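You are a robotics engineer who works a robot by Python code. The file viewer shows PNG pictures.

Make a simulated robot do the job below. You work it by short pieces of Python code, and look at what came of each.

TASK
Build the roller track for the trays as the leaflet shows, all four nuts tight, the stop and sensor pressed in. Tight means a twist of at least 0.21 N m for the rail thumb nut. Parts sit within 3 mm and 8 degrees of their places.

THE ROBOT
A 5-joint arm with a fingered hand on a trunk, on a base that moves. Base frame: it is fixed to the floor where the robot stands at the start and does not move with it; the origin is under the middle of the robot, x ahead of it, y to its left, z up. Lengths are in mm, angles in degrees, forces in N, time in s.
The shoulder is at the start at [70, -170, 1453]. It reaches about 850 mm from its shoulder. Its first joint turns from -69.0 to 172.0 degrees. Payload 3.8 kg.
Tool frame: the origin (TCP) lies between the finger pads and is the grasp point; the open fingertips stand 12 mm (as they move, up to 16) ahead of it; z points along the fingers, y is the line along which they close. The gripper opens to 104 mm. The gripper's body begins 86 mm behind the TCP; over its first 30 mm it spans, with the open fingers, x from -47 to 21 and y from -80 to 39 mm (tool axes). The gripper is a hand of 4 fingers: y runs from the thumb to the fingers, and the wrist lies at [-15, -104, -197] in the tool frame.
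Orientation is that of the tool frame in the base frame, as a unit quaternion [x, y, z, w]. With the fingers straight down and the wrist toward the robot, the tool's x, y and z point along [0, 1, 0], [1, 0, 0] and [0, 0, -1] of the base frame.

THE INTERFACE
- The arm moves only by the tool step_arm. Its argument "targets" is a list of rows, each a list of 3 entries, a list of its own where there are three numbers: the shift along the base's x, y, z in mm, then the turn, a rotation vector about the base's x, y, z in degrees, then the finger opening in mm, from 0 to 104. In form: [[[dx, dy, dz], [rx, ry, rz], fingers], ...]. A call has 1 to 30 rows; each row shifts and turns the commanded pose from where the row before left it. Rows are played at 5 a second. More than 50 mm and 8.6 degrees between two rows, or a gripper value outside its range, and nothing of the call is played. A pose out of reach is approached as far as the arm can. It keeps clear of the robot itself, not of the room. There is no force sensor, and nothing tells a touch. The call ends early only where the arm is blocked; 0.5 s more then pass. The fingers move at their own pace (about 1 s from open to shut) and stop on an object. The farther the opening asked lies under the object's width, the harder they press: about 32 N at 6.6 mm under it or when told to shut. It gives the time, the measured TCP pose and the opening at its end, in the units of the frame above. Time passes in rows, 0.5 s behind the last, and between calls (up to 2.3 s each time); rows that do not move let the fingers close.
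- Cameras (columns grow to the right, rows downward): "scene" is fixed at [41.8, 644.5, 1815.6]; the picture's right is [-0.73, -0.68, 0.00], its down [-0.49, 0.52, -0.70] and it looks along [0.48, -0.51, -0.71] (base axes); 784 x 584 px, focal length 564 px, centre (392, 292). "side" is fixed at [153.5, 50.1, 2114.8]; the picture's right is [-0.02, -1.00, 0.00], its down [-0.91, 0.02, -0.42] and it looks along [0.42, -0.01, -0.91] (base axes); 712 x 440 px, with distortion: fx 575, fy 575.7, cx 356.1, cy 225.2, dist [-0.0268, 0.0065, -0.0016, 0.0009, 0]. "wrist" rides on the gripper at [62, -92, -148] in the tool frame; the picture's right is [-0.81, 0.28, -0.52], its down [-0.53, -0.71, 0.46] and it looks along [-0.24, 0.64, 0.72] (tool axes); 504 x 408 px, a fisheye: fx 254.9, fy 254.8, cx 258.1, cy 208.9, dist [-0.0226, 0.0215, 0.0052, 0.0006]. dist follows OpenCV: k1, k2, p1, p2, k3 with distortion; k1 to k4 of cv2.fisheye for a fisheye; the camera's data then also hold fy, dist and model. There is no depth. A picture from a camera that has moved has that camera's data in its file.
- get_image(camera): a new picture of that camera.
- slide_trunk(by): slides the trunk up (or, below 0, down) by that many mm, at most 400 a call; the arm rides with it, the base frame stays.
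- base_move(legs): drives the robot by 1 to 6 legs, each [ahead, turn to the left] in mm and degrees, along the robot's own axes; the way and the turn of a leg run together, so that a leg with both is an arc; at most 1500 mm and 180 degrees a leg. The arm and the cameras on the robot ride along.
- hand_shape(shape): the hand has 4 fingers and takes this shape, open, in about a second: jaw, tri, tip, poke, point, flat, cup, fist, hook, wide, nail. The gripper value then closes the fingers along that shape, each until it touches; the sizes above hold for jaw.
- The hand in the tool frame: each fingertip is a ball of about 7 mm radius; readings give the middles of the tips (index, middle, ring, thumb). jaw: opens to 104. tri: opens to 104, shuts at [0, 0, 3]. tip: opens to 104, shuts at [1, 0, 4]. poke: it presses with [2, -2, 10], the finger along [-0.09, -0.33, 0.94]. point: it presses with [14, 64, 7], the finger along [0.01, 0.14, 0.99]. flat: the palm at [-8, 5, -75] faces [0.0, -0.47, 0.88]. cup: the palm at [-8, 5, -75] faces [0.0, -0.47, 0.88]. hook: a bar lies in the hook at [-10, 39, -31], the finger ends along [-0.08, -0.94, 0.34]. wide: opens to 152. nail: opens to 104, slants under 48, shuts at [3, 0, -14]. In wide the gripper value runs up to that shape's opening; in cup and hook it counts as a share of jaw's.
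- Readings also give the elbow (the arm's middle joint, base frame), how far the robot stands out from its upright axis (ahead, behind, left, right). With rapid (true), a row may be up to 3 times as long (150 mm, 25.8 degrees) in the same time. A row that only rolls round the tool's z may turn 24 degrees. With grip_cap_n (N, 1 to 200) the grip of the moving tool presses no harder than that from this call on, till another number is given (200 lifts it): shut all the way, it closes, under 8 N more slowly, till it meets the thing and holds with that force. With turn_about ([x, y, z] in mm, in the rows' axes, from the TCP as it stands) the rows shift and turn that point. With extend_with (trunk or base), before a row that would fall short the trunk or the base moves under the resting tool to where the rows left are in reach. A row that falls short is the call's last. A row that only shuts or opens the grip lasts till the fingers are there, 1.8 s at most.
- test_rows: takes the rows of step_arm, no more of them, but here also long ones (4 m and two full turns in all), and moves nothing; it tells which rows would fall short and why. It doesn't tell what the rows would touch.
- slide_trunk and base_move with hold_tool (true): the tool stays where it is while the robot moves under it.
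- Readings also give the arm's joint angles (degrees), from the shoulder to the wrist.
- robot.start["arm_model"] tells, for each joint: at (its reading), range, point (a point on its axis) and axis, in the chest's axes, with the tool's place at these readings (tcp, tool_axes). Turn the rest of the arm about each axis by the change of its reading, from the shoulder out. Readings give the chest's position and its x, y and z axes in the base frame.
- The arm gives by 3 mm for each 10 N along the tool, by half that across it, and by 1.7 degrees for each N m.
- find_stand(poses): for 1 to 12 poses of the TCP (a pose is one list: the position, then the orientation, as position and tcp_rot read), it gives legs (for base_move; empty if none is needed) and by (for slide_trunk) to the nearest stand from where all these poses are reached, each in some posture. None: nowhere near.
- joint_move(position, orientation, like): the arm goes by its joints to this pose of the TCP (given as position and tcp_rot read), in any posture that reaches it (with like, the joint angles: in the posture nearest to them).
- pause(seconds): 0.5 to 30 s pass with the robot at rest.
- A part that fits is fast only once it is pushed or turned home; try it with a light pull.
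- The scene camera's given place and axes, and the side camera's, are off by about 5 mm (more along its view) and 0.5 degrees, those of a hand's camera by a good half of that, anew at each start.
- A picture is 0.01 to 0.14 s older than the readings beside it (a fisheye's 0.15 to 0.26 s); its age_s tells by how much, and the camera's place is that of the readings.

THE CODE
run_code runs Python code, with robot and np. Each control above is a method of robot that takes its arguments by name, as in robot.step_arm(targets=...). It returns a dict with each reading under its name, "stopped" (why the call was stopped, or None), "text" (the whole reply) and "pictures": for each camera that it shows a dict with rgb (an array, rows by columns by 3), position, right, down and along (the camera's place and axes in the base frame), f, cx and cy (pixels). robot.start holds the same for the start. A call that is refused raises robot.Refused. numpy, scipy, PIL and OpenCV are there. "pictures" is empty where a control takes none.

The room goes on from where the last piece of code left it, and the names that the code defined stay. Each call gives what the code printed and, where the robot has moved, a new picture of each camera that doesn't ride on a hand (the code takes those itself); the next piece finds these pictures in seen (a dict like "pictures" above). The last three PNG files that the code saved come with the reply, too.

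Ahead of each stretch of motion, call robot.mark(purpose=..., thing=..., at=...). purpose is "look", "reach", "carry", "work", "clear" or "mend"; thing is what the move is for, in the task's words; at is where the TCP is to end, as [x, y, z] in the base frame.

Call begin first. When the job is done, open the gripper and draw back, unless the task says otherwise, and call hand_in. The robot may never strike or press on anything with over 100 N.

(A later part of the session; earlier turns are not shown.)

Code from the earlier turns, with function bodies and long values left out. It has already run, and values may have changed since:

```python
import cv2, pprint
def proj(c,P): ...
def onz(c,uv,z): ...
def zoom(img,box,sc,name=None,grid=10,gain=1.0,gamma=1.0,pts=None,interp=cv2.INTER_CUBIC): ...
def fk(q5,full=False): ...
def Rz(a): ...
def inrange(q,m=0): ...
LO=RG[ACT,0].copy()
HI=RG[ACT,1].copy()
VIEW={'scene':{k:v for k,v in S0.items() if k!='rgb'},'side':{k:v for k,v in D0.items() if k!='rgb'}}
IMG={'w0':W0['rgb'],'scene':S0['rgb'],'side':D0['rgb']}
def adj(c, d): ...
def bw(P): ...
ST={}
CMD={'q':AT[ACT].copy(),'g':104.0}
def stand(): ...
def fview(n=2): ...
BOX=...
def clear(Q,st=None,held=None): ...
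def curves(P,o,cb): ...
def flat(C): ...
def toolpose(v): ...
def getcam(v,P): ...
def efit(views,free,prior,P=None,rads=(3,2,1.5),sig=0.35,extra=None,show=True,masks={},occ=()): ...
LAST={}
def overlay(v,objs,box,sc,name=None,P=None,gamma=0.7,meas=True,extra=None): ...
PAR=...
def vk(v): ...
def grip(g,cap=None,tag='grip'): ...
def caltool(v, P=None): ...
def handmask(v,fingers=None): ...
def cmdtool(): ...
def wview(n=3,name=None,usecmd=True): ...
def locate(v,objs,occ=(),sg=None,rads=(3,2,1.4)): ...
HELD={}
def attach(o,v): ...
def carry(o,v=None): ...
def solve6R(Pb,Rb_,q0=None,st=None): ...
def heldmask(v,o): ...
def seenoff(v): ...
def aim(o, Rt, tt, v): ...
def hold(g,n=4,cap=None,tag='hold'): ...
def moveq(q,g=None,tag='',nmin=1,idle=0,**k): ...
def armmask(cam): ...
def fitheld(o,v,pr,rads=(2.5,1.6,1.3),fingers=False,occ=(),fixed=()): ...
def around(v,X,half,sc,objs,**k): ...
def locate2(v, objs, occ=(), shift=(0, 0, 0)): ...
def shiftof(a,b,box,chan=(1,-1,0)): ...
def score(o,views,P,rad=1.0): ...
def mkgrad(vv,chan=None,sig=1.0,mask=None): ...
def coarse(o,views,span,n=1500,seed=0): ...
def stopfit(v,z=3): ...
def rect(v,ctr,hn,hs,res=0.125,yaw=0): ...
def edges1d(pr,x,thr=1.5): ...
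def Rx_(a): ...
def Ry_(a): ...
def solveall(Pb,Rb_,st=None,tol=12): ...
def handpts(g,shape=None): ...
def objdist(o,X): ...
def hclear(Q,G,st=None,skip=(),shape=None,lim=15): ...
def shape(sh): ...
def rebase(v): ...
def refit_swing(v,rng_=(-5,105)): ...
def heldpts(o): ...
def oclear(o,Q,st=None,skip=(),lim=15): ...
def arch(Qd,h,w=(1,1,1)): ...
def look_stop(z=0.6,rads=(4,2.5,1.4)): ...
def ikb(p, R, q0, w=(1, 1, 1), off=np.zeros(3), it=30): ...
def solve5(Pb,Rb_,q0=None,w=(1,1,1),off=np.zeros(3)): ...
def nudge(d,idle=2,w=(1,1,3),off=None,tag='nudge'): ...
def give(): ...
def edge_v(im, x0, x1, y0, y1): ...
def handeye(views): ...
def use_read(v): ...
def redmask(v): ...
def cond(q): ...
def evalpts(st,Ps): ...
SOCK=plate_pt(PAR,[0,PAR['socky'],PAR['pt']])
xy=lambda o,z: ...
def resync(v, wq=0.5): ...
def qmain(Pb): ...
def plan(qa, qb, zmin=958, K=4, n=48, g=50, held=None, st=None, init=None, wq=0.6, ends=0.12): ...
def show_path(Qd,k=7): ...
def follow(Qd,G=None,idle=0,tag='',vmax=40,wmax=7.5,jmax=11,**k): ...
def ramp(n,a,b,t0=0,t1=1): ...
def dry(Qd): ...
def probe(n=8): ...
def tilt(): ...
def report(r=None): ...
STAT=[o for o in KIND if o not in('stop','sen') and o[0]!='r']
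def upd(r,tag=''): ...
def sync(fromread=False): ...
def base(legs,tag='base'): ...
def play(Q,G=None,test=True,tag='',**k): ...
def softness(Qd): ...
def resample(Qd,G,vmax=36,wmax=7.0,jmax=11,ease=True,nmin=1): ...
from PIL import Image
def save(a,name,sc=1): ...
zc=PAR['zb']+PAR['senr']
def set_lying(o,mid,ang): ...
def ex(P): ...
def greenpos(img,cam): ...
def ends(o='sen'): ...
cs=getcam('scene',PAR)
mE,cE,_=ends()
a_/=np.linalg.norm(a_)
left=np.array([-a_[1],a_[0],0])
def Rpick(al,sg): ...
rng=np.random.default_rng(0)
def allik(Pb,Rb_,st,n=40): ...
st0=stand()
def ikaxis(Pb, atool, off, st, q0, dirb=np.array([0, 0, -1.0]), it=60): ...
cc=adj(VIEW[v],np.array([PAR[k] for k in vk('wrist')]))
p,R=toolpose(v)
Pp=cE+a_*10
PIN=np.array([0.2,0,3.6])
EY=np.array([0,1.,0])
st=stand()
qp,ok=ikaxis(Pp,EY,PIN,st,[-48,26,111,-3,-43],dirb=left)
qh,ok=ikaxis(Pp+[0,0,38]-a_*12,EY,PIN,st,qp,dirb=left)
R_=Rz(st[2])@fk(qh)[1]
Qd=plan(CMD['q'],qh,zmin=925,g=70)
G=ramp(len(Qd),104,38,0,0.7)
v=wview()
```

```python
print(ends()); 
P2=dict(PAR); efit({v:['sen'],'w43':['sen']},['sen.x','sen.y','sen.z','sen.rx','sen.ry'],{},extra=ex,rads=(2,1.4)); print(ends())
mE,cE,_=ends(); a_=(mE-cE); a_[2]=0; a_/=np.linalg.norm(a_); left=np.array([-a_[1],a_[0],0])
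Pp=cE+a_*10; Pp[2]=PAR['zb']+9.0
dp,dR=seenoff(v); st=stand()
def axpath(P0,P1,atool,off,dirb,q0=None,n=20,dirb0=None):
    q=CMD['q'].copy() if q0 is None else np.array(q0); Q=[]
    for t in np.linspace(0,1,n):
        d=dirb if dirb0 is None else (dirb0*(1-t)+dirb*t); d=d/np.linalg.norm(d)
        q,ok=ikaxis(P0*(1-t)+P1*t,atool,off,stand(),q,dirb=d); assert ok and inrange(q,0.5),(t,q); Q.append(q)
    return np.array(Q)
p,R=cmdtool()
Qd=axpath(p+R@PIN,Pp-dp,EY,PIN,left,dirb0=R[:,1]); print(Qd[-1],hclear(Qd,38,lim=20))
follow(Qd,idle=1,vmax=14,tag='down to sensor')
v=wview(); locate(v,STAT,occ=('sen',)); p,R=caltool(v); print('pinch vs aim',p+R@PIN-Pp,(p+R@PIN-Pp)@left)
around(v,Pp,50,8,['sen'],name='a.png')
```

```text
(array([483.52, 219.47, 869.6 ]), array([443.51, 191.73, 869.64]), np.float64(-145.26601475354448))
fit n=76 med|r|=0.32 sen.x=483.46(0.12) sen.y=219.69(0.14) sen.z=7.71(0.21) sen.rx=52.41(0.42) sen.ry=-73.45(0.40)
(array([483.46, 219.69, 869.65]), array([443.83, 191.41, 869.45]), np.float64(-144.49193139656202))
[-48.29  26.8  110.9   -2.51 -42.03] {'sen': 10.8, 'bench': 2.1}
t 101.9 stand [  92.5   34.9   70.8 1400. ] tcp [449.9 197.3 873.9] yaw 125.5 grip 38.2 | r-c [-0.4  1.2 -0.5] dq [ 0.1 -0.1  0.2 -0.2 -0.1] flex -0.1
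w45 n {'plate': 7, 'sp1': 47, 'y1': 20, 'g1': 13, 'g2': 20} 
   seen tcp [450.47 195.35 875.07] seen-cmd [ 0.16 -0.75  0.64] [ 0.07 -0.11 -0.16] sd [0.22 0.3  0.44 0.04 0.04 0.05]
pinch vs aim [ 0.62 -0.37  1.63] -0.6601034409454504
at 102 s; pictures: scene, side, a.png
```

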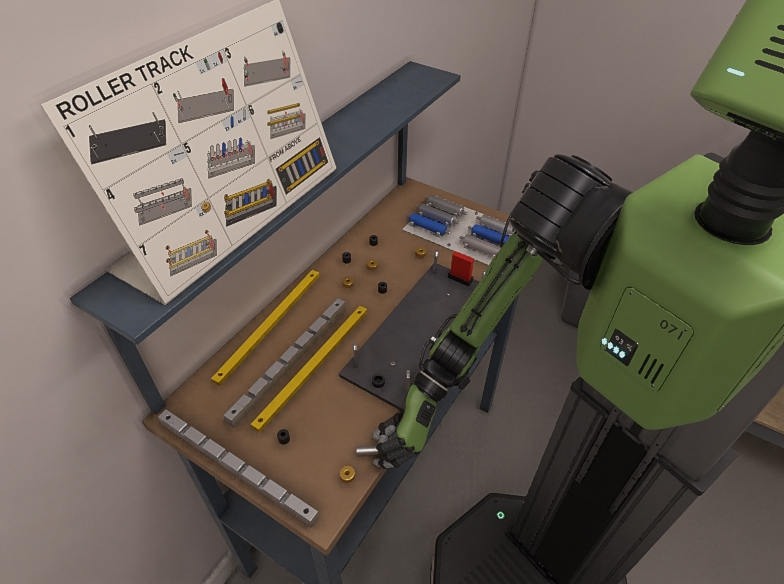

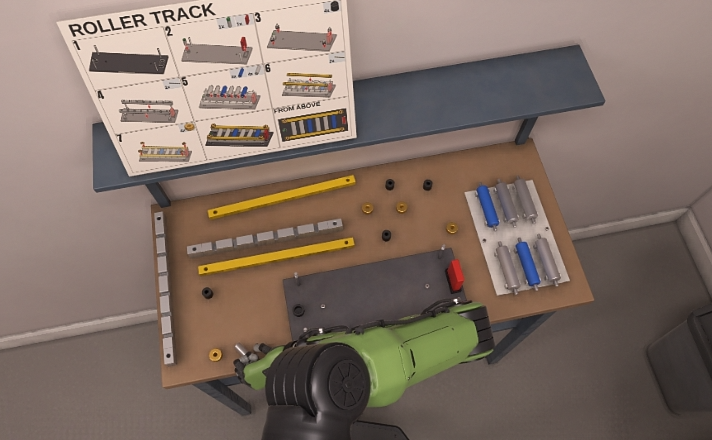

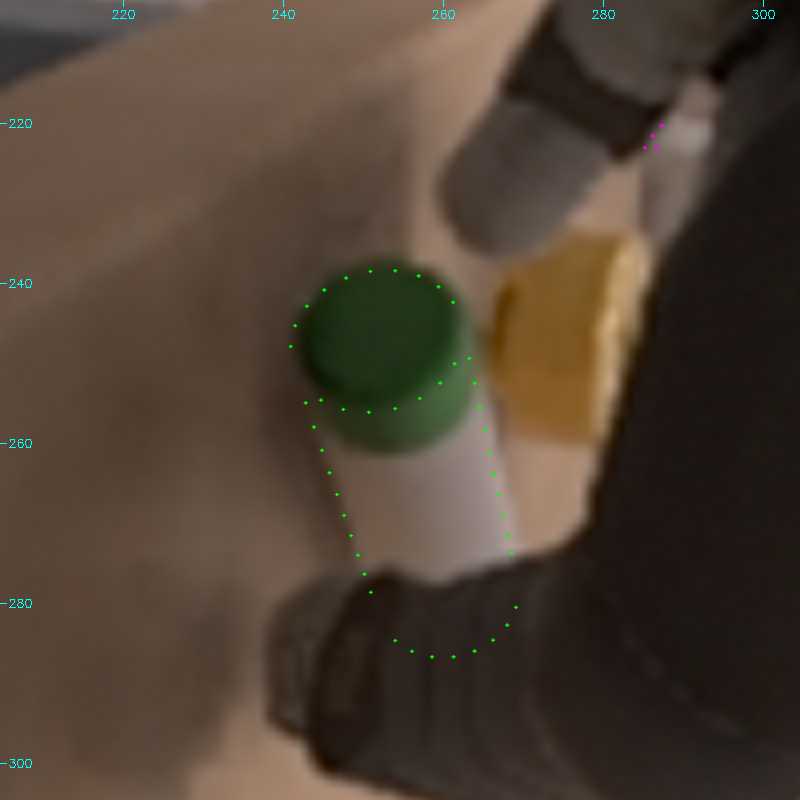

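```python
p,R=cmdtool()
q,ok=ikaxis(p+R@PIN+[0,0,-1.4],EY,PIN,stand(),CMD['q'],dirb=left)
play([q,q],[30,22],tag='close',grip_cap_n=5)
grip(0,5); hold(0,2)
v=wview(); locate(v,STAT,occ=('sen',)); p,R=caltool(v); print('pinch vs aim',p+R@PIN-Pp)
around(v,Pp,50,8,['sen'],name='a.png')
```

```text
t 103.2 stand [  92.5   34.9   70.8 1400. ] tcp [451.  197.5 872.5] yaw 125.2 grip 23.8 | r-c [ 0.7  1.4 -0.5] dq [ 0.1 -0.1  0.2 -0.3  0.2] flex -0.1
t 104.3 stand [  92.5   34.9   70.8 1400. ] tcp [451.1 197.4 872.5] yaw 125.2 grip 15.5 | r-c [ 0.8  1.4 -0.5] dq [ 0.1 -0.1  0.2 -0.3  0.2] flex -0.2
tips [[1.1, 12.5, 3.2], [-8.9, -3.4, -49.0], [-25.1, -7.6, -57.2], [-1.2, -13.6, 2.1]]
t 105.2 stand [  92.5   34.9   70.8 1400. ] tcp [451.  197.4 872.6] yaw 125.4 grip 14.1 | r-c [ 0.7  1.3 -0.4] dq [ 0.1 -0.1  0.3 -0.4  0.1] flex 0.0
tips [[1.1, 12.5, 3.2], [-7.8, -3.7, -55.1], [-25.6, -5.9, -62.5], [-0.1, -12.6, 3.4]]
w46 n {'plate': 8, 'sp1': 44, 'y1': 20, 'g1': 13, 'g2': 19} 
   seen tcp [451.1  195.58 873.78] seen-cmd [ 0.8  -0.52  0.76] [-0.05 -0.02 -0.09] sd [0.22 0.28 0.46 0.04 0.05 0.06]
pinch vs aim [ 1.26 -0.13  0.35]
at 105 s; pictures: scene, side, a.png
```

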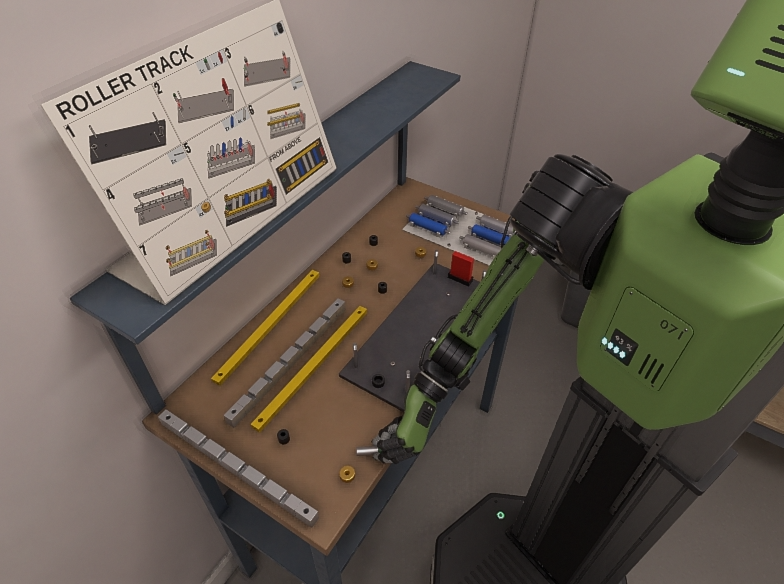

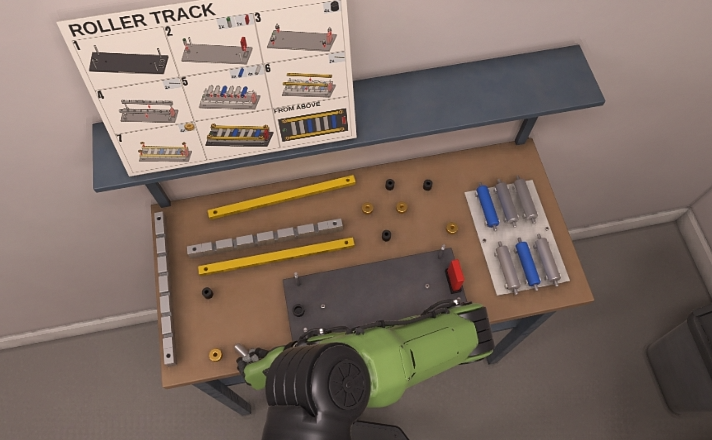

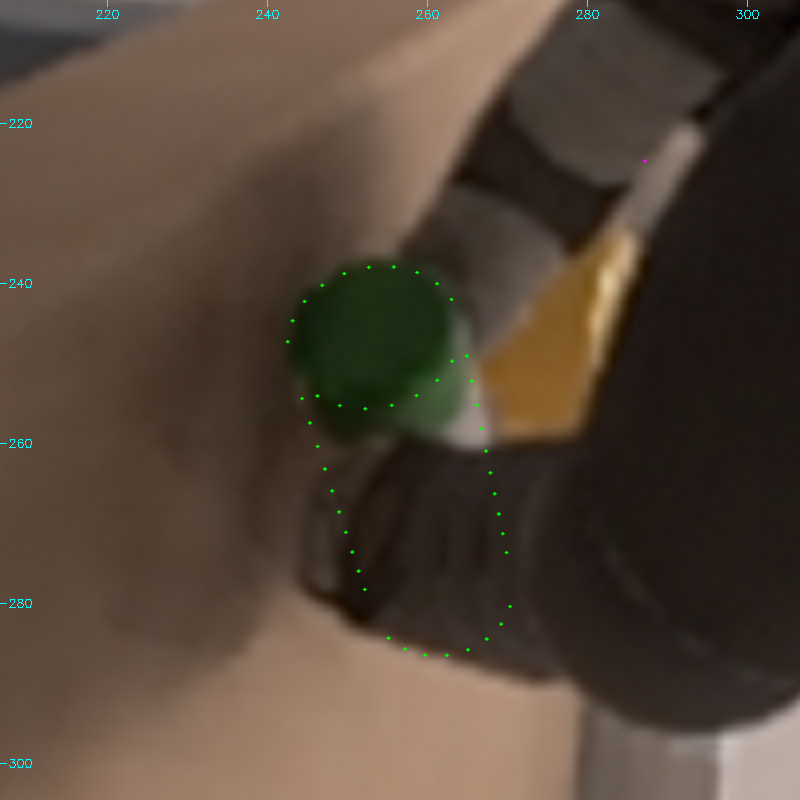

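```python
attach('sen',v)
p,R=cmdtool()
Qd=axpath(p+R@PIN,p+R@PIN+a_*22+[0,0,48],EY,PIN,left,dirb0=R[:,1]); print(Qd[-1],hclear(Qd,14,lim=20))
R_=Rz(stand()[2])@fk(Qd[-1])[1]; print('alpha',np.degrees(np.arctan2(-R_[2,2],R_[:,2]@a_)))
follow(Qd,idle=2,vmax=9,tag='lift sensor')
v=wview(); fview(); locate(v,STAT,occ=('sen',)); carry('sen',v); p,R=caltool(v); print(ST['fingertips'])
im=np.hstack([around(v,p,40,6,['sen']),around('scene_now',p,30,8,['sen']),around('side_now',p,30,8,['sen'])]); Image.fromarray(im).save('a.png')
```

```text
held sen origin in tool [-23.03   0.9   33.38] axis z in tool [ 37.34  -0.09 -43.46] x-axis angle 179.43
[-50.23  43.11 122.15 -15.85 -21.52] {'sen': -1.3, 'bench': 0.7}
alpha 49.4239470281057
t 107.3 stand [  92.5   34.9   70.8 1400. ] tcp [467.4 210.5 921. ] yaw 125.4 grip 13.9 | r-c [-1.1  1.4 -0.4] dq [ 0.  -0.   0.2  0.   0.1] flex 0.0
w47 n {'plate': 10, 'stNL': 9, 'sp1': 51, 'n1': 34, 'y1': 32, 'g1': 20, 'g2': 60} 
   seen tcp [469.35 209.72 920.89] seen-cmd [ 0.8  0.6 -0.5] [ 0.03  0.   -0.1 ] sd [0.23 0.15 0.1  0.03 0.05 0.04]
[[1.1, 12.5, 3.2], [-7.6, -2.6, -55.7], [-26.2, -4.9, -63.8], [-0.1, -12.6, 3.4]]
at 107 s; pictures: scene, side, a.png
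```

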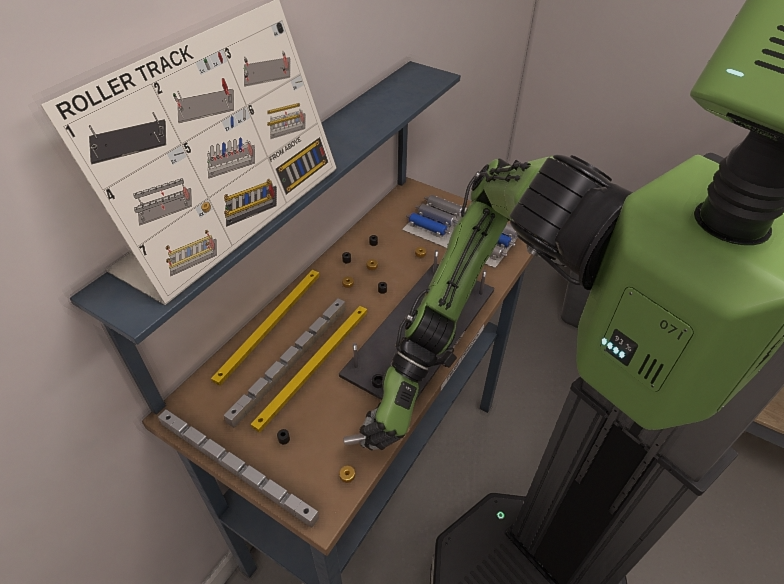

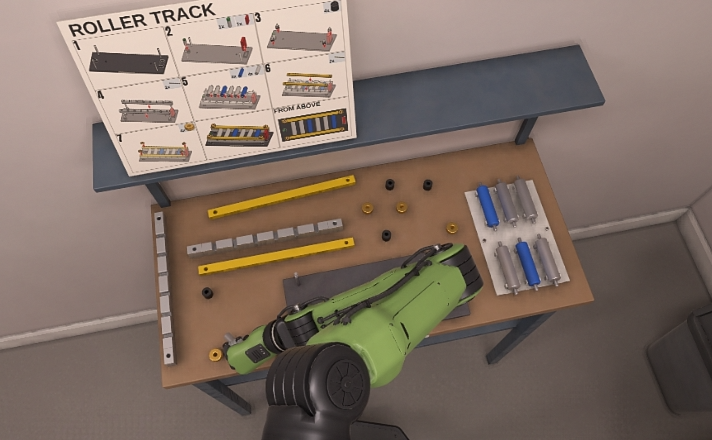

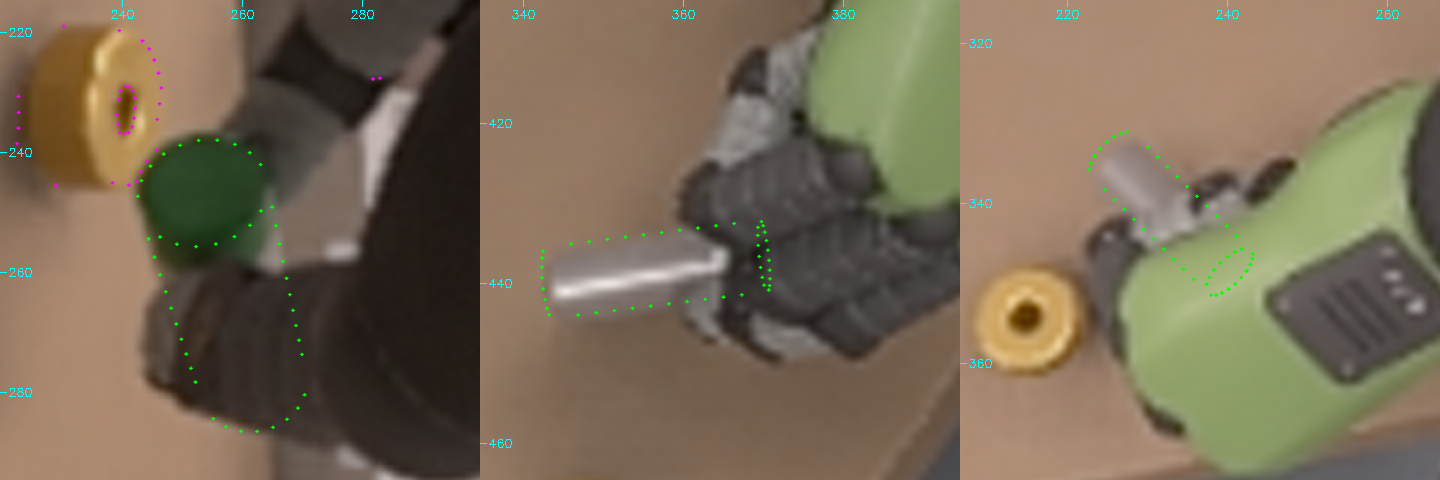

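```python
hold(0,4,cap=1.5)
v=wview(); fview(); locate(v,STAT,occ=('sen',)); carry('sen',v); p,R=caltool(v)
im=np.hstack([around(v,p,40,6,['sen']),around('scene_now',p,30,8,['sen']),around('side_now',p,30,8,['sen'])]); Image.fromarray(im).save('a.png')
```

```text
t 108.6 stand [  92.5   34.9   70.8 1400. ] tcp [467.5 210.9 921. ] yaw 125.6 grip 13.5 | r-c [-1.   1.7 -0.4] dq [ 0.  -0.   0.2  0.   0. ] flex -0.1
tips [[0.5, 12.3, 3.5], [-8.0, -4.1, -52.3], [-25.0, -6.8, -59.6], [0.0, -11.6, 2.3]]
w48 n {'plate': 11, 'stNL': 10, 'sp1': 50, 'n1': 28, 'y1': 32, 'g1': 19, 'g2': 63} 
   seen tcp [469.36 209.84 921.22] seen-cmd [ 0.81  0.72 -0.18] [ 0.09 -0.06 -0.05] sd [0.23 0.17 0.1  0.03 0.05 0.04]
at 109 s; pictures: scene, side, a.png
```

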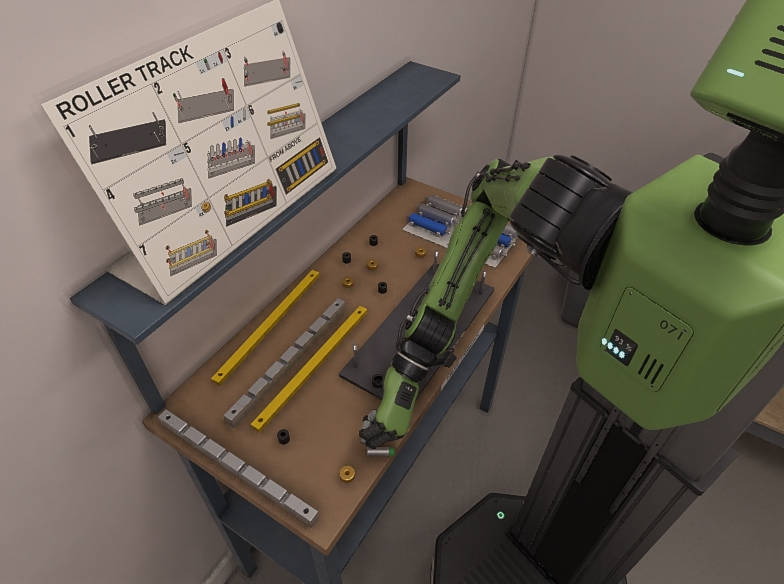

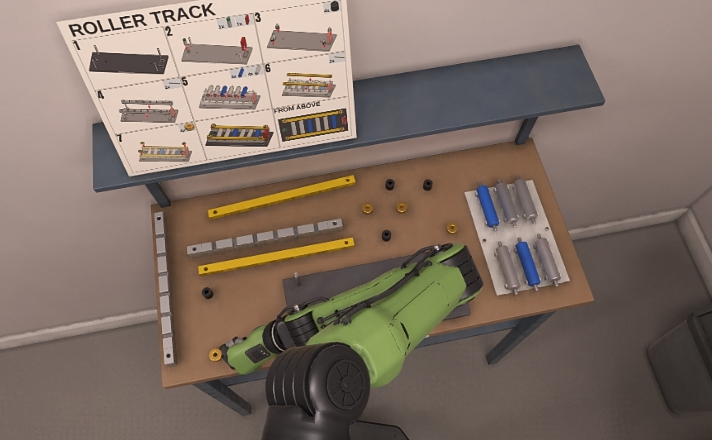

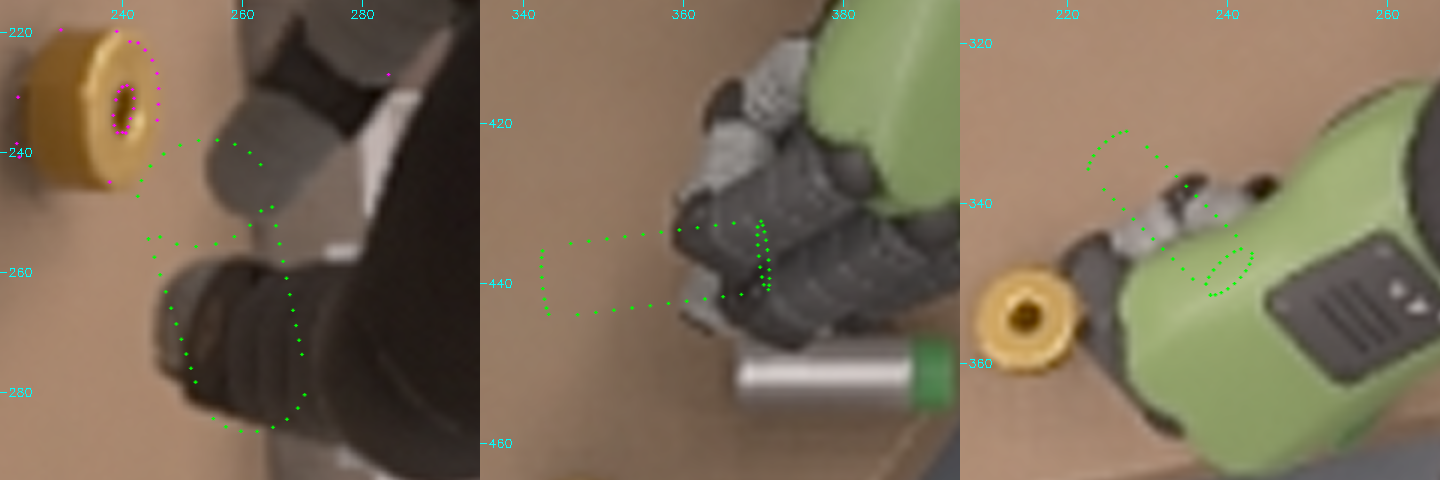

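```python
for k in (v,'scene_now','side_now'): print(k,greenpos(IMG[k],getcam(k,PAR)))
E=onz(cs,np.array([[367,451.3],[393.8,451.5]]),zc); print(E,np.linalg.norm(E[1]-E[0]),np.degrees(np.arctan2(*(E[1]-E[0])[[1,0]])))
set_lying('sen',E.mean(0),np.degrees(np.arctan2(*(E[1]-E[0])[[1,0]])))
overlay(v,['sen','n1'],(100,140,340,380),4,'a.png',meas=False)
overlay('scene_now',['sen'],(340,410,430,490),10,'b.png',meas=False)
```

```text
w48 [(137, array([428.9, 188.7, 870.9]))]
scene_now [(24, array([427.5, 187.4, 870.9]))]
side_now []
[[465.47 211.09 869.68]
 [423.75 184.88 869.68]] 49.275579219942465 -147.86442039267132
at 109 s; pictures: a.png, b.png
```

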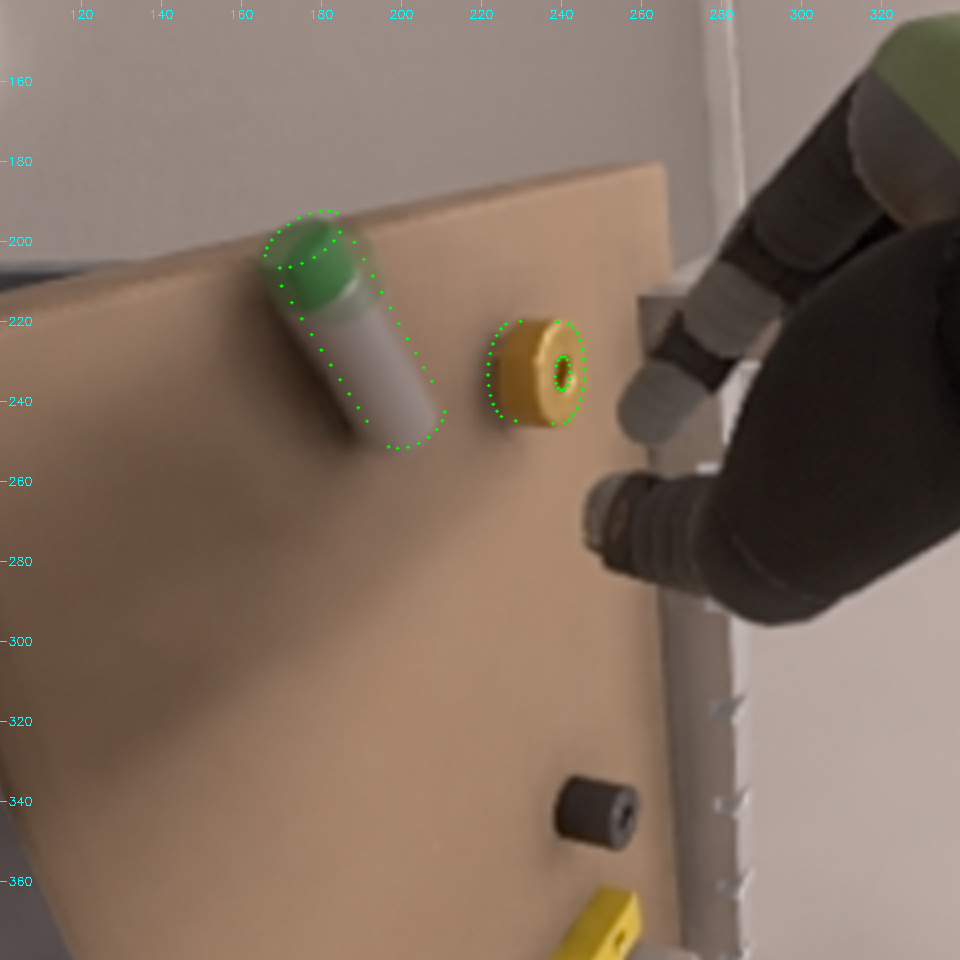

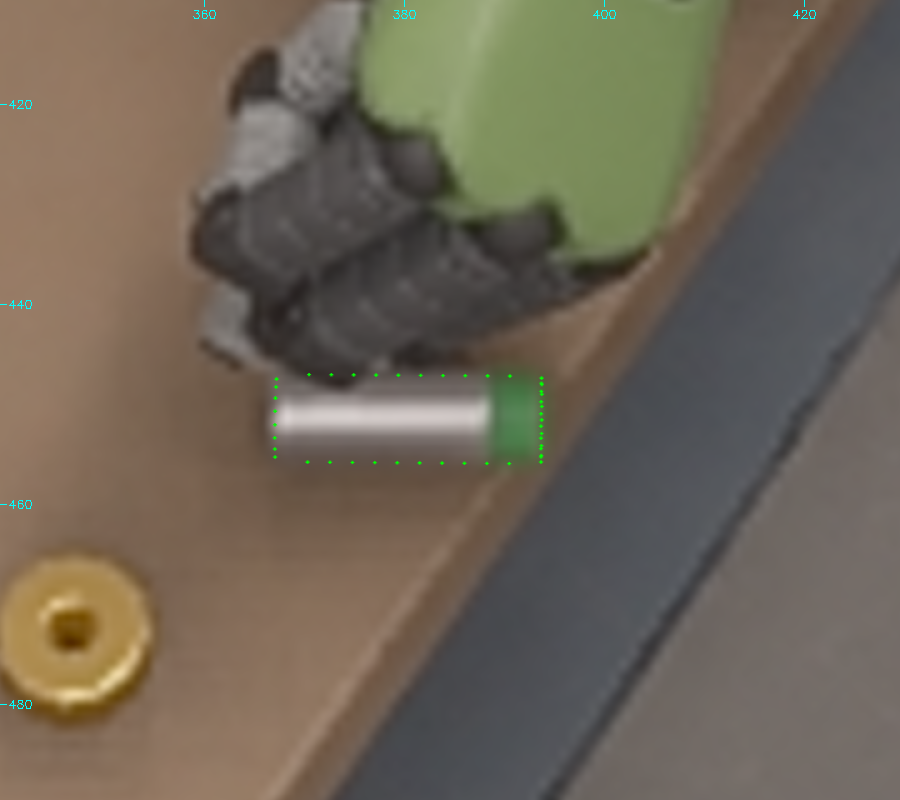

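```python
FR=[]
for c,k,n in(('wrist',v,8),('scene','scene',8)):
    for i in range(n):
        pc=robot.get_image(camera=c)['pictures'][c]; FR.append((pc['age_s'],c,k,pc['rgb']))
FR.sort(key=lambda x:-x[0])
for a,c,k,im in FR: print(a,c,greenpos(im,getcam(k,PAR)))
W_=[f for f in FR if f[1]=='wrist']; S_=[f for f in FR if f[1]=='scene']
ext=flat(curves(PAR,'sen',cs['position']))
im=np.vstack([np.hstack([zoom(f[3],(150,180,230,260),5,pts=proj(getcam(v,PAR),flat(curves(PAR,'sen',getcam(v,PAR)['position'])))) for f in (W_[0],W_[3],W_[-1])]),np.hstack([zoom(f[3],(360,430,400,470),10,pts=proj(cs,ext)) for f in (S_[0],S_[3],S_[-1])])]); Image.fromarray(im).save('a.png')
```

```text
0.234 wrist [(144, array([428.4, 189.1, 870.9]))]
0.234 wrist [(140, array([428.4, 189.2, 870.9]))]
0.234 wrist [(161, array([428.3, 188.6, 870.9]))]
0.234 wrist [(133, array([428.5, 189.6, 870.9]))]
0.234 wrist [(148, array([428.4, 189.1, 870.9]))]
0.234 wrist [(169, array([428.2, 188.5, 870.9])), (17, array([424.8, 177.8, 870.9]))]
0.234 wrist [(149, array([428.5, 188.9, 870.9]))]
0.234 wrist [(134, array([428.5, 189.4, 870.9]))]
0.067 scene [(24, array([427.5, 187.4, 870.9]))]
0.067 scene [(24, array([427.5, 187.4, 870.9]))]
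0.067 scene [(25, array([427.7, 187.2, 870.9]))]
0.067 scene [(24, array([427.5, 187.4, 870.9]))]
0.067 scene [(24, array([427.5, 187.4, 870.9]))]
0.067 scene [(24, array([427.5, 187.4, 870.9]))]
0.067 scene [(24, array([427.5, 187.4, 870.9]))]
0.067 scene [(24, array([427.5, 187.4, 870.9]))]
at 109 s; pictures: a.png
```

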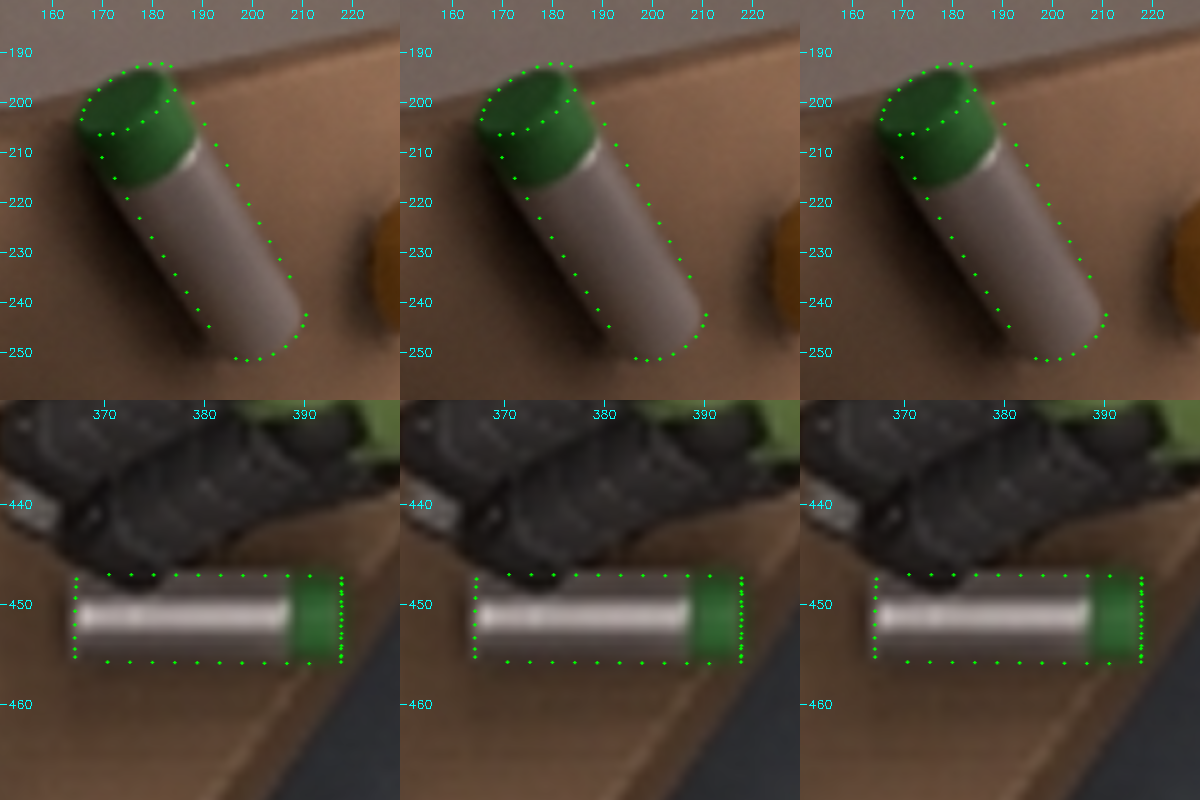

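```python
v=wview(); fview(); locate(v,STAT,occ=('sen',))
efit({v:['sen'],'scene_now':['sen']},['sen.x','sen.y','sen.z','sen.rx','sen.ry'],{},extra=ex,rads=(2.5,1.5,1.2)); print(ends())
mE,cE,_=ends(); a_=(mE-cE); a_[2]=0; a_/=np.linalg.norm(a_); left=np.array([-a_[1],a_[0],0])
Pp=cE+a_*12; Pp[2]=PAR['zb']+8.0
for H in (1360,1380,1400,1420,1440,1460,1480):
    st=np.r_[stand()[:3],H]
    q,ok=ikaxis(Pp,EY,PIN,st,[-48,26,111,-3,-43],dirb=left); R_=Rz(st[2])@fk(q)[1]
    print(H,q.round(0),ok,'alpha %.1f'%np.degrees(np.arctan2(-R_[2,2],R_[:,2]@a_)),clear(q,st))
print(BOX['bench'])
```

```text
w49 n {'plate': 11, 'stNL': 8, 'sp1': 51, 'n1': 38, 'y1': 32, 'g1': 20, 'g2': 61} 
   seen tcp [469.22 209.79 921.18] seen-cmd [ 0.67  0.67 -0.22] [ 0.1  -0.04 -0.1 ] sd [0.23 0.16 0.1  0.03 0.05 0.04]
fit n=76 med|r|=0.21 sen.x=465.40(0.12) sen.y=210.10(0.18) sen.z=7.31(0.18) sen.rx=49.35(0.40) sen.ry=-75.24(0.45)
(array([465.4 , 210.1 , 869.25]), array([424.69, 183.4 , 869.27]), np.float64(-146.73910381931316))
1360 [-53.  34. 124. -17. -29.] True alpha 50.3 {'bench': 37}
1380 [-51.  28. 119. -11. -36.] True alpha 46.5 {'bench': 37}
1400 [-50.  24. 113.  -5. -43.] True alpha 42.9 {'bench': 37}
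1420 [-47.  20. 107.   1. -48.] True alpha 39.6 {'bench': 36}
1440 [-45.  17. 100.   8. -53.] True alpha 36.4 {'bench': 36}
1460 [-42.  14.  92.  14. -57.] True alpha 33.3 {'bench': 36}
1480 [-39.  12.  84.  21. -60.] True alpha 30.3 {'bench': 35}
(array([ 428., -585.,  800.]), array([880., 392., 862.]))
at 109 s; pictures: none, as the robot has not moved
```

```python
for al in(33,43):
    at=np.array([-np.sin(np.radians(al)),0,np.cos(np.radians(al))]); off=np.array([0,0,3.5])+36.7*at
    for hd in(26,32,39,70.8):
      for H in (1340,1400,1460):
        st=[st0[0],st0[1],hd,H]; sols=[]
        for i in range(8):
            q0=rng.uniform(LO,HI); q0[0]=rng.uniform(-40,30); q,ok=ikaxis(np.r_[SOCK[:2],873.],at,off,st,q0); q[4]=(q[4]+180)%360-180
            if ok and inrange(q,1) and not any(np.abs(q-o).max()<2 for o in sols): sols.append(q)
        for q in sols:
            R=Rz(hd)@fk(q)[1]; print(al,hd,H,q.round(0),'ydir %.0f'%np.degrees(np.arctan2(R[1,1],R[0,1])),hclear(q,20,st,skip=('sen','sock'),shape='tip',lim=20),'soft %.2f'%softness([q])[0])
```

```text
33 26 1340 [-21.   5. 129. -60.  54.] ydir -12 {'stFL': 9.0, 'stNL': 4.8} soft 1.01
33 26 1400 [-22.   5. 117. -47.  53.] ydir -12 {'stFL': 8.7, 'stNL': 5.0} soft 1.07
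33 26 1460 [-21.   4. 104. -35.  52.] ydir -12 {'stFL': 8.5, 'stNL': 5.2} soft 1.10
33 32 1340 [-26.  16. 130. -57.  67.] ydir -10 {'stFL': 7.5, 'stNL': 6.0} soft 0.94
33 32 1400 [-26.  13. 118. -45.  63.] ydir -9 {'stFL': 6.8, 'stNL': 6.7} soft 1.03
33 32 1460 [-24.  11. 105. -34.  60.] ydir -8 {'stFL': 6.4, 'stNL': 7.0} soft 1.07
33 39 1340 [-34.  32. 131. -51.  84.] ydir -4 {'stFL': 4.2, 'stNL': 9.7} soft 0.82
33 39 1400 [-32.  25. 119. -40.  76.] ydir -3 {'stFL': 3.8, 'stNL': 10.3} soft 0.98
33 39 1460 [-29.  19. 106. -30.  70.] ydir -3 {'stFL': 3.7, 'stNL': 10.4} soft 1.04
33 70.8 1460 [-55.  53.  84.  25.  85.] ydir 55 {'stFL': -1.9} soft 0.97
43 26 1340 [-26.   6. 126. -47.  64.] ydir -18 {'stFL': 16.8, 'stNL': 1.1} soft 0.99
43 26 1400 [-25.   5. 114. -35.  63.] ydir -17 {'stFL': 16.6, 'stNL': 1.3} soft 1.04
43 26 1460 [-23.   4. 101. -23.  62.] ydir -17 {'stFL': 16.6, 'stNL': 1.3} soft 1.05
43 32 1340 [-30.  19. 127. -43.  77.] ydir -13 {'stFL': 12.7, 'stNL': 5.6} soft 0.94
43 32 1400 [-29.  15. 115. -32.  73.] ydir -12 {'stFL': 12.5, 'stNL': 5.7} soft 1.01
43 32 1460 [-26.  11. 101. -21.  70.] ydir -12 {'stFL': 12.7, 'stNL': 5.6} soft 1.03
43 39 1340 [-38.  38. 126. -33.  94.] ydir -1 {'stFL': 4.3, 'stNL': 15.4} soft 0.90
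43 39 1400 [-35.  27. 114. -25.  85.] ydir -4 {'stFL': 6.1, 'stNL': 12.9} soft 0.99
43 39 1460 [-31.  20. 101. -16.  79.] ydir -5 {'stFL': 7.3, 'stNL': 11.5} soft 1.01
43 70.8 1400 [-59.  64.  81.  44.  92.] ydir 68 {'stFL': 3.6} soft 1.23
43 70.8 1460 [-51.  48.  76.  35.  92.] ydir 48 {'stFL': -9.9} soft 0.96
at 109 s; pictures: none, as the robot has not moved
```

```python
robot.mark(purpose='mend',thing='sensor',at=bw(Pp).round(0).tolist())
Pp=cE+a_*12; Pp[2]=PAR['zb']+8.3
dp=np.array([0.6,-0.3,0.3]); p,R=cmdtool()
Pm=Pp-dp+[0,0,22]+a_*6
Q1=axpath(p+R@PIN,Pm,EY,PIN,left,dirb0=R[:,1]); Q2=axpath(Pm,Pp-dp,EY,PIN,left,q0=Q1[-1]); Qd=np.vstack([Q1,Q2[1:]])
G=ramp(len(Qd),30,36,0,0.2); print(hclear(Qd,G,lim=20))
follow(Qd,G,idle=2,vmax=13,tag='down to sensor',grip_cap_n=6)
v=wview(); locate(v,STAT,occ=('sen',)); p,R=caltool(v); print('pinch vs aim',p+R@PIN-Pp,(p+R@PIN-Pp)@left,ST['fingertips'])
around(v,Pp,50,8,['sen'],name='a.png')
```

```text
{'sen': 9.1, 'bench': 0.2}
t 111.2 stand [  92.5   34.9   70.8 1400. ] tcp [430.8 188.4 873. ] yaw 123.4 grip 35.7 | r-c [-1.2 -0.5  0.5] dq [-0.2 -0.1  0.3  0.2 -0.2] flex -0.1
w50 n {'plate': 6, 'sp1': 48, 'y1': 20, 'g1': 13, 'g2': 18} 
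   seen tcp [431.4  188.13 873.66] seen-cmd [-0.62 -0.77  1.12] [ 0.1  -0.19  0.04] sd [0.22 0.36 0.48 0.04 0.05 0.06]
pinch vs aim [-1.22 -0.47  0.83] 0.2759978150760757 [[-0.1, 25.5, 4.3], [-9.5, -4.2, -47.5], [-25.1, -7.9, -55.3], [0.1, -25.8, 2.8]]
at 111 s; pictures: scene, side, a.png
```

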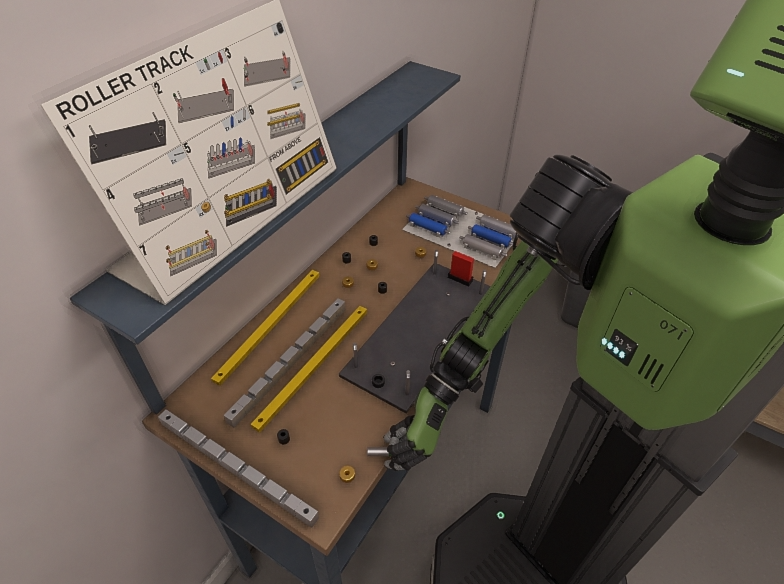

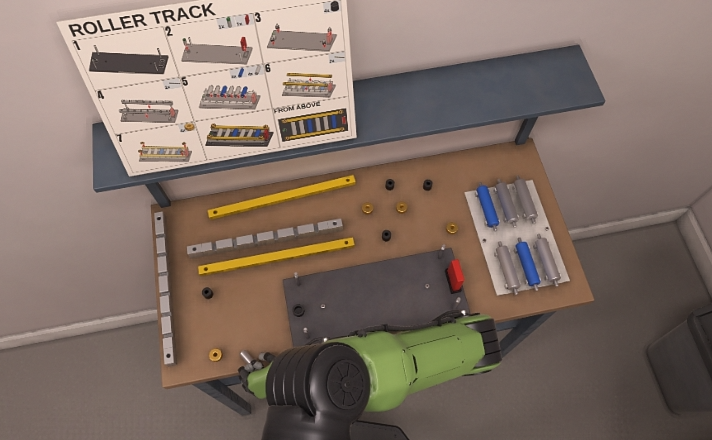

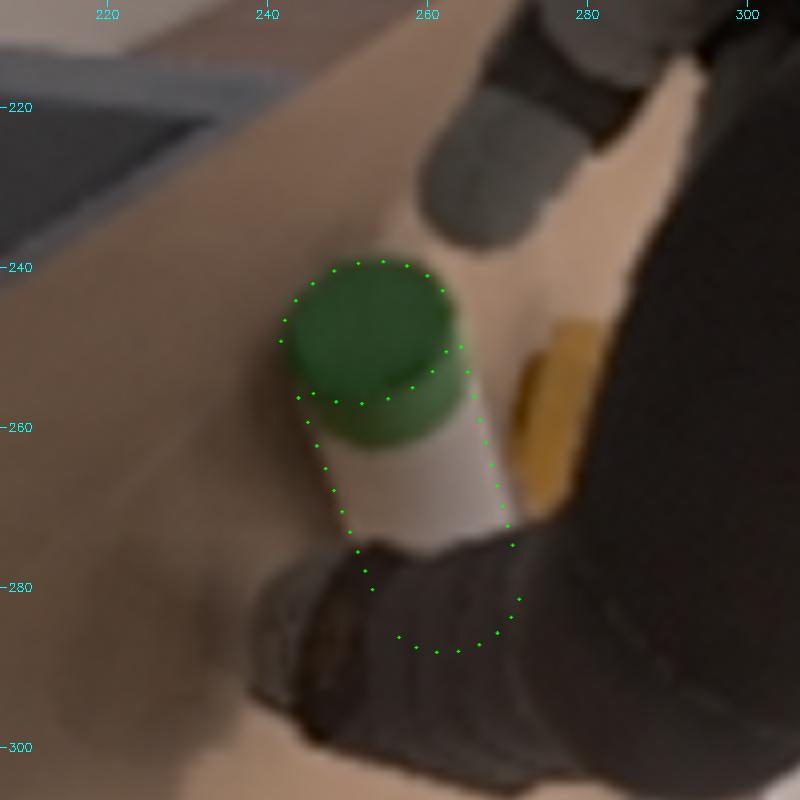

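```python
p,R=cmdtool()
q,ok=ikaxis(p+R@PIN+[0,0,-0.9]+a_*1.0,EY,PIN,stand(),CMD['q'],dirb=left)
play([q,q],[28,21],tag='close',grip_cap_n=7)
grip(0,7); hold(0,2)
v=wview(); locate(v,STAT,occ=('sen',)); attach('sen',v); print(HELD['sen'])
p,R=cmdtool()
Qd=axpath(p+R@PIN,p+R@PIN+a_*40+[0,0,50],EY,PIN,left,dirb0=R[:,1]); print(Qd[-1],hclear(Qd,14,lim=20))
assert 11<ST['grip_width']<18
follow(Qd,idle=2,vmax=12,tag='lift sensor')
v=wview(); fview(); locate(v,STAT,occ=('sen',)); carry('sen',v); p,R=caltool(v); print(ST['fingertips'])
im=np.hstack([around(v,p,40,6,['sen']),around('scene_now',p,30,8,['sen']),around('side_now',p,30,8,['sen'])]); Image.fromarray(im).save('a.png')
```

```text
t 112.4 stand [  92.5   34.9   70.8 1400. ] tcp [432.6 189.  871.8] yaw 123.2 grip 21.2 | r-c [-0.2 -0.5  0.2] dq [-0.1 -0.1  0.4 -0.1 -0. ] flex -0.1
t 113.5 stand [  92.5   34.9   70.8 1400. ] tcp [432.6 188.9 871.8] yaw 123.2 grip 14.0 | r-c [-0.2 -0.6  0.2] dq [-0.1 -0.1  0.4 -0.1 -0. ] flex -0.1
tips [[1.3, 14.3, 4.0], [-9.3, -3.9, -51.7], [-24.7, -7.1, -60.2], [0.6, -11.9, 3.1]]
t 114.2 stand [  92.5   34.9   70.8 1400. ] tcp [432.7 188.8 871.7] yaw 123.2 grip 14.0 | r-c [-0.2 -0.7  0.1] dq [-0.1  0.   0.3 -0.1  0.1] flex -0.1
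tips [[-0.3, 14.8, 4.0], [-7.5, -3.2, -58.4], [-24.4, -4.6, -65.4], [0.2, -11.4, 2.0]]
w51 n {'plate': 6, 'sp1': 45, 'n1': 3, 'y1': 20, 'g1': 13, 'g2': 19} 
   seen tcp [433.2  188.85 872.44] seen-cmd [ 0.35 -0.6   0.81] [ 0.02 -0.1  -0.01] sd [0.21 0.35 0.46 0.04 0.05 0.06]
held sen origin in tool [-23.74   0.12  30.58] axis z in tool [ 38.73  -0.01 -42.23] x-axis angle -178.41
(array([[-0.74, -0.01,  0.68],
       [-0.02,  1.  , -0.  ],
       [-0.68, -0.01, -0.74]]), array([-23.74,   0.12,  30.58]))
[-49.36  41.33 123.11 -18.6  -21.35] {'sen': -1.9, 'bench': -0.7}
t 116.1 stand [  92.5   34.9   70.8 1400. ] tcp [465.6 212.2 922.8] yaw 123.4 grip 14.0 | r-c [-1.   0.7  0.9] dq [-0.2  0.3  0.4  0.   0.3] flex -0.1
w52 n {'plate': 10, 'sp1': 51, 'n1': 34, 'y1': 32, 'g1': 20, 'g2': 58} 
   seen tcp [466.59 212.33 922.37] seen-cmd [0.   0.75 0.44] [ 0.09 -0.01  0.09] sd [0.24 0.22 0.21 0.04 0.05 0.04]
[[-0.3, 14.8, 4.0], [-7.5, -3.2, -58.4], [-25.4, -5.3, -66.3], [0.2, -11.4, 2.0]]
at 116 s; pictures: scene, side, a.png
```

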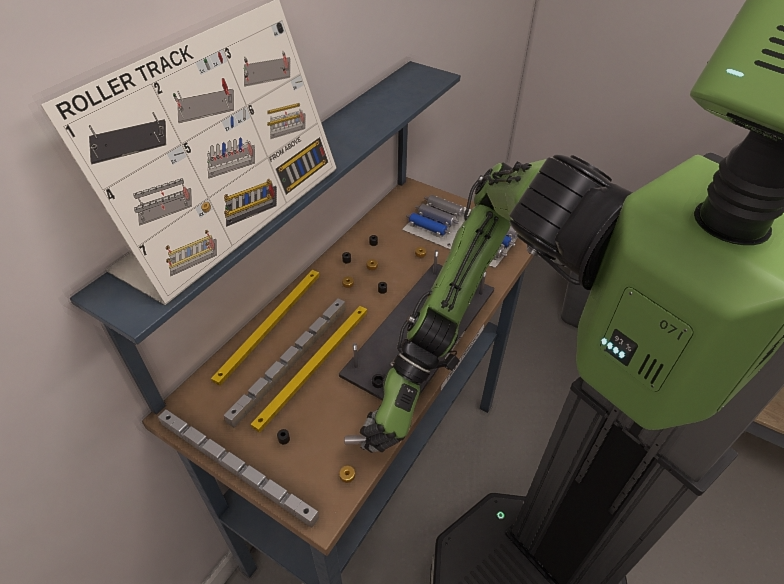

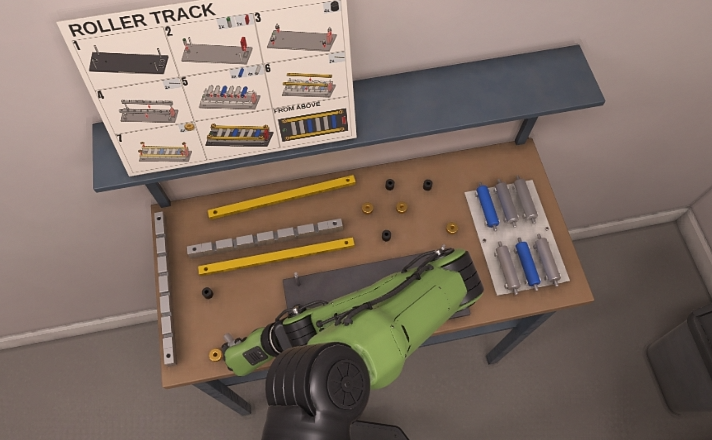

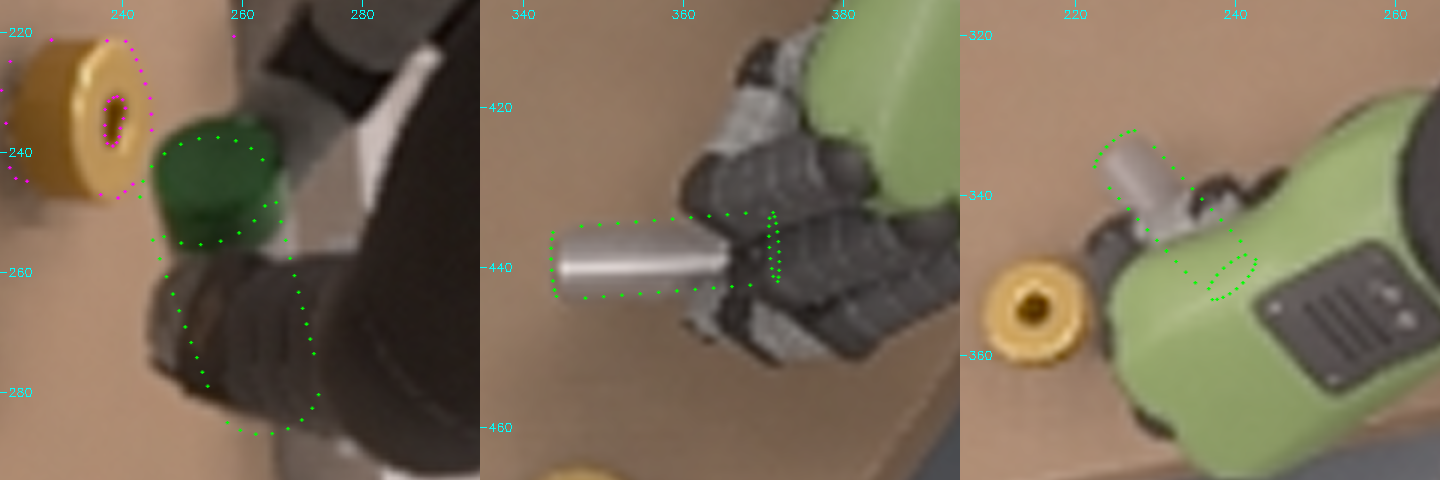

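```python
def polymask(shape,keep):
    m=np.ones(shape[:2],np.uint8); cv2.fillPoly(m,[np.array(keep,np.int32)],0); return m>0
import builtins
_hm=handmask
def fit_sen(views,masks,pr,rads=(3,2,1.3),o='sen'):
    global handmask
    handmask=lambda v_,fingers=None: np.zeros((408,504),bool)
    try: efit({k:[o] for k in views},[o+'.'+k for k in pr],{o+'.'+k:x for k,x in pr.items()},rads=rads,masks=masks,show=2)
    finally: handmask=_hm
    print({k:sum(len(m[0]) for m in x.values()) for k,x in LAST['M'].items()})
mk={v:polymask(IMG[v].shape,[(238,225),(275,225),(275,252),(262,256),(238,256)]),'scene_now':polymask(IMG['scene_now'].shape,[(335,425),(359,425),(359,450),(335,450)]),'side_now':polymask(IMG['side_now'].shape,[(215,325),(238,325),(236,338),(226,342),(215,340)])}
fit_sen([v,'scene_now','side_now'],mk,dict(x=2,y=2,z=2,rx=8,ry=8),rads=(4,2.5,1.5,1.2))
attach('sen',v)
im=np.hstack([around(v,p,24,10,['sen']),around('scene_now',p+a_*15,20,12,['sen']),around('side_now',p+a_*15,20,12,['sen'])]); Image.fromarray(im).save('a.png')
```

```text
fit n=50 med|r|=0.15 sen.x=496.33(0.27) sen.y=231.88(0.31) sen.z=52.71(0.64) sen.rx=41.81(1.07) sen.ry=-69.75(0.57)
{'w52': 18, 'scene_now': 18, 'side_now': 14}
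held sen origin in tool [-22.28  -0.03  28.8 ] axis z in tool [ 37.78   2.4  -43.01] x-axis angle 178.81
at 116 s; pictures: a.png
```

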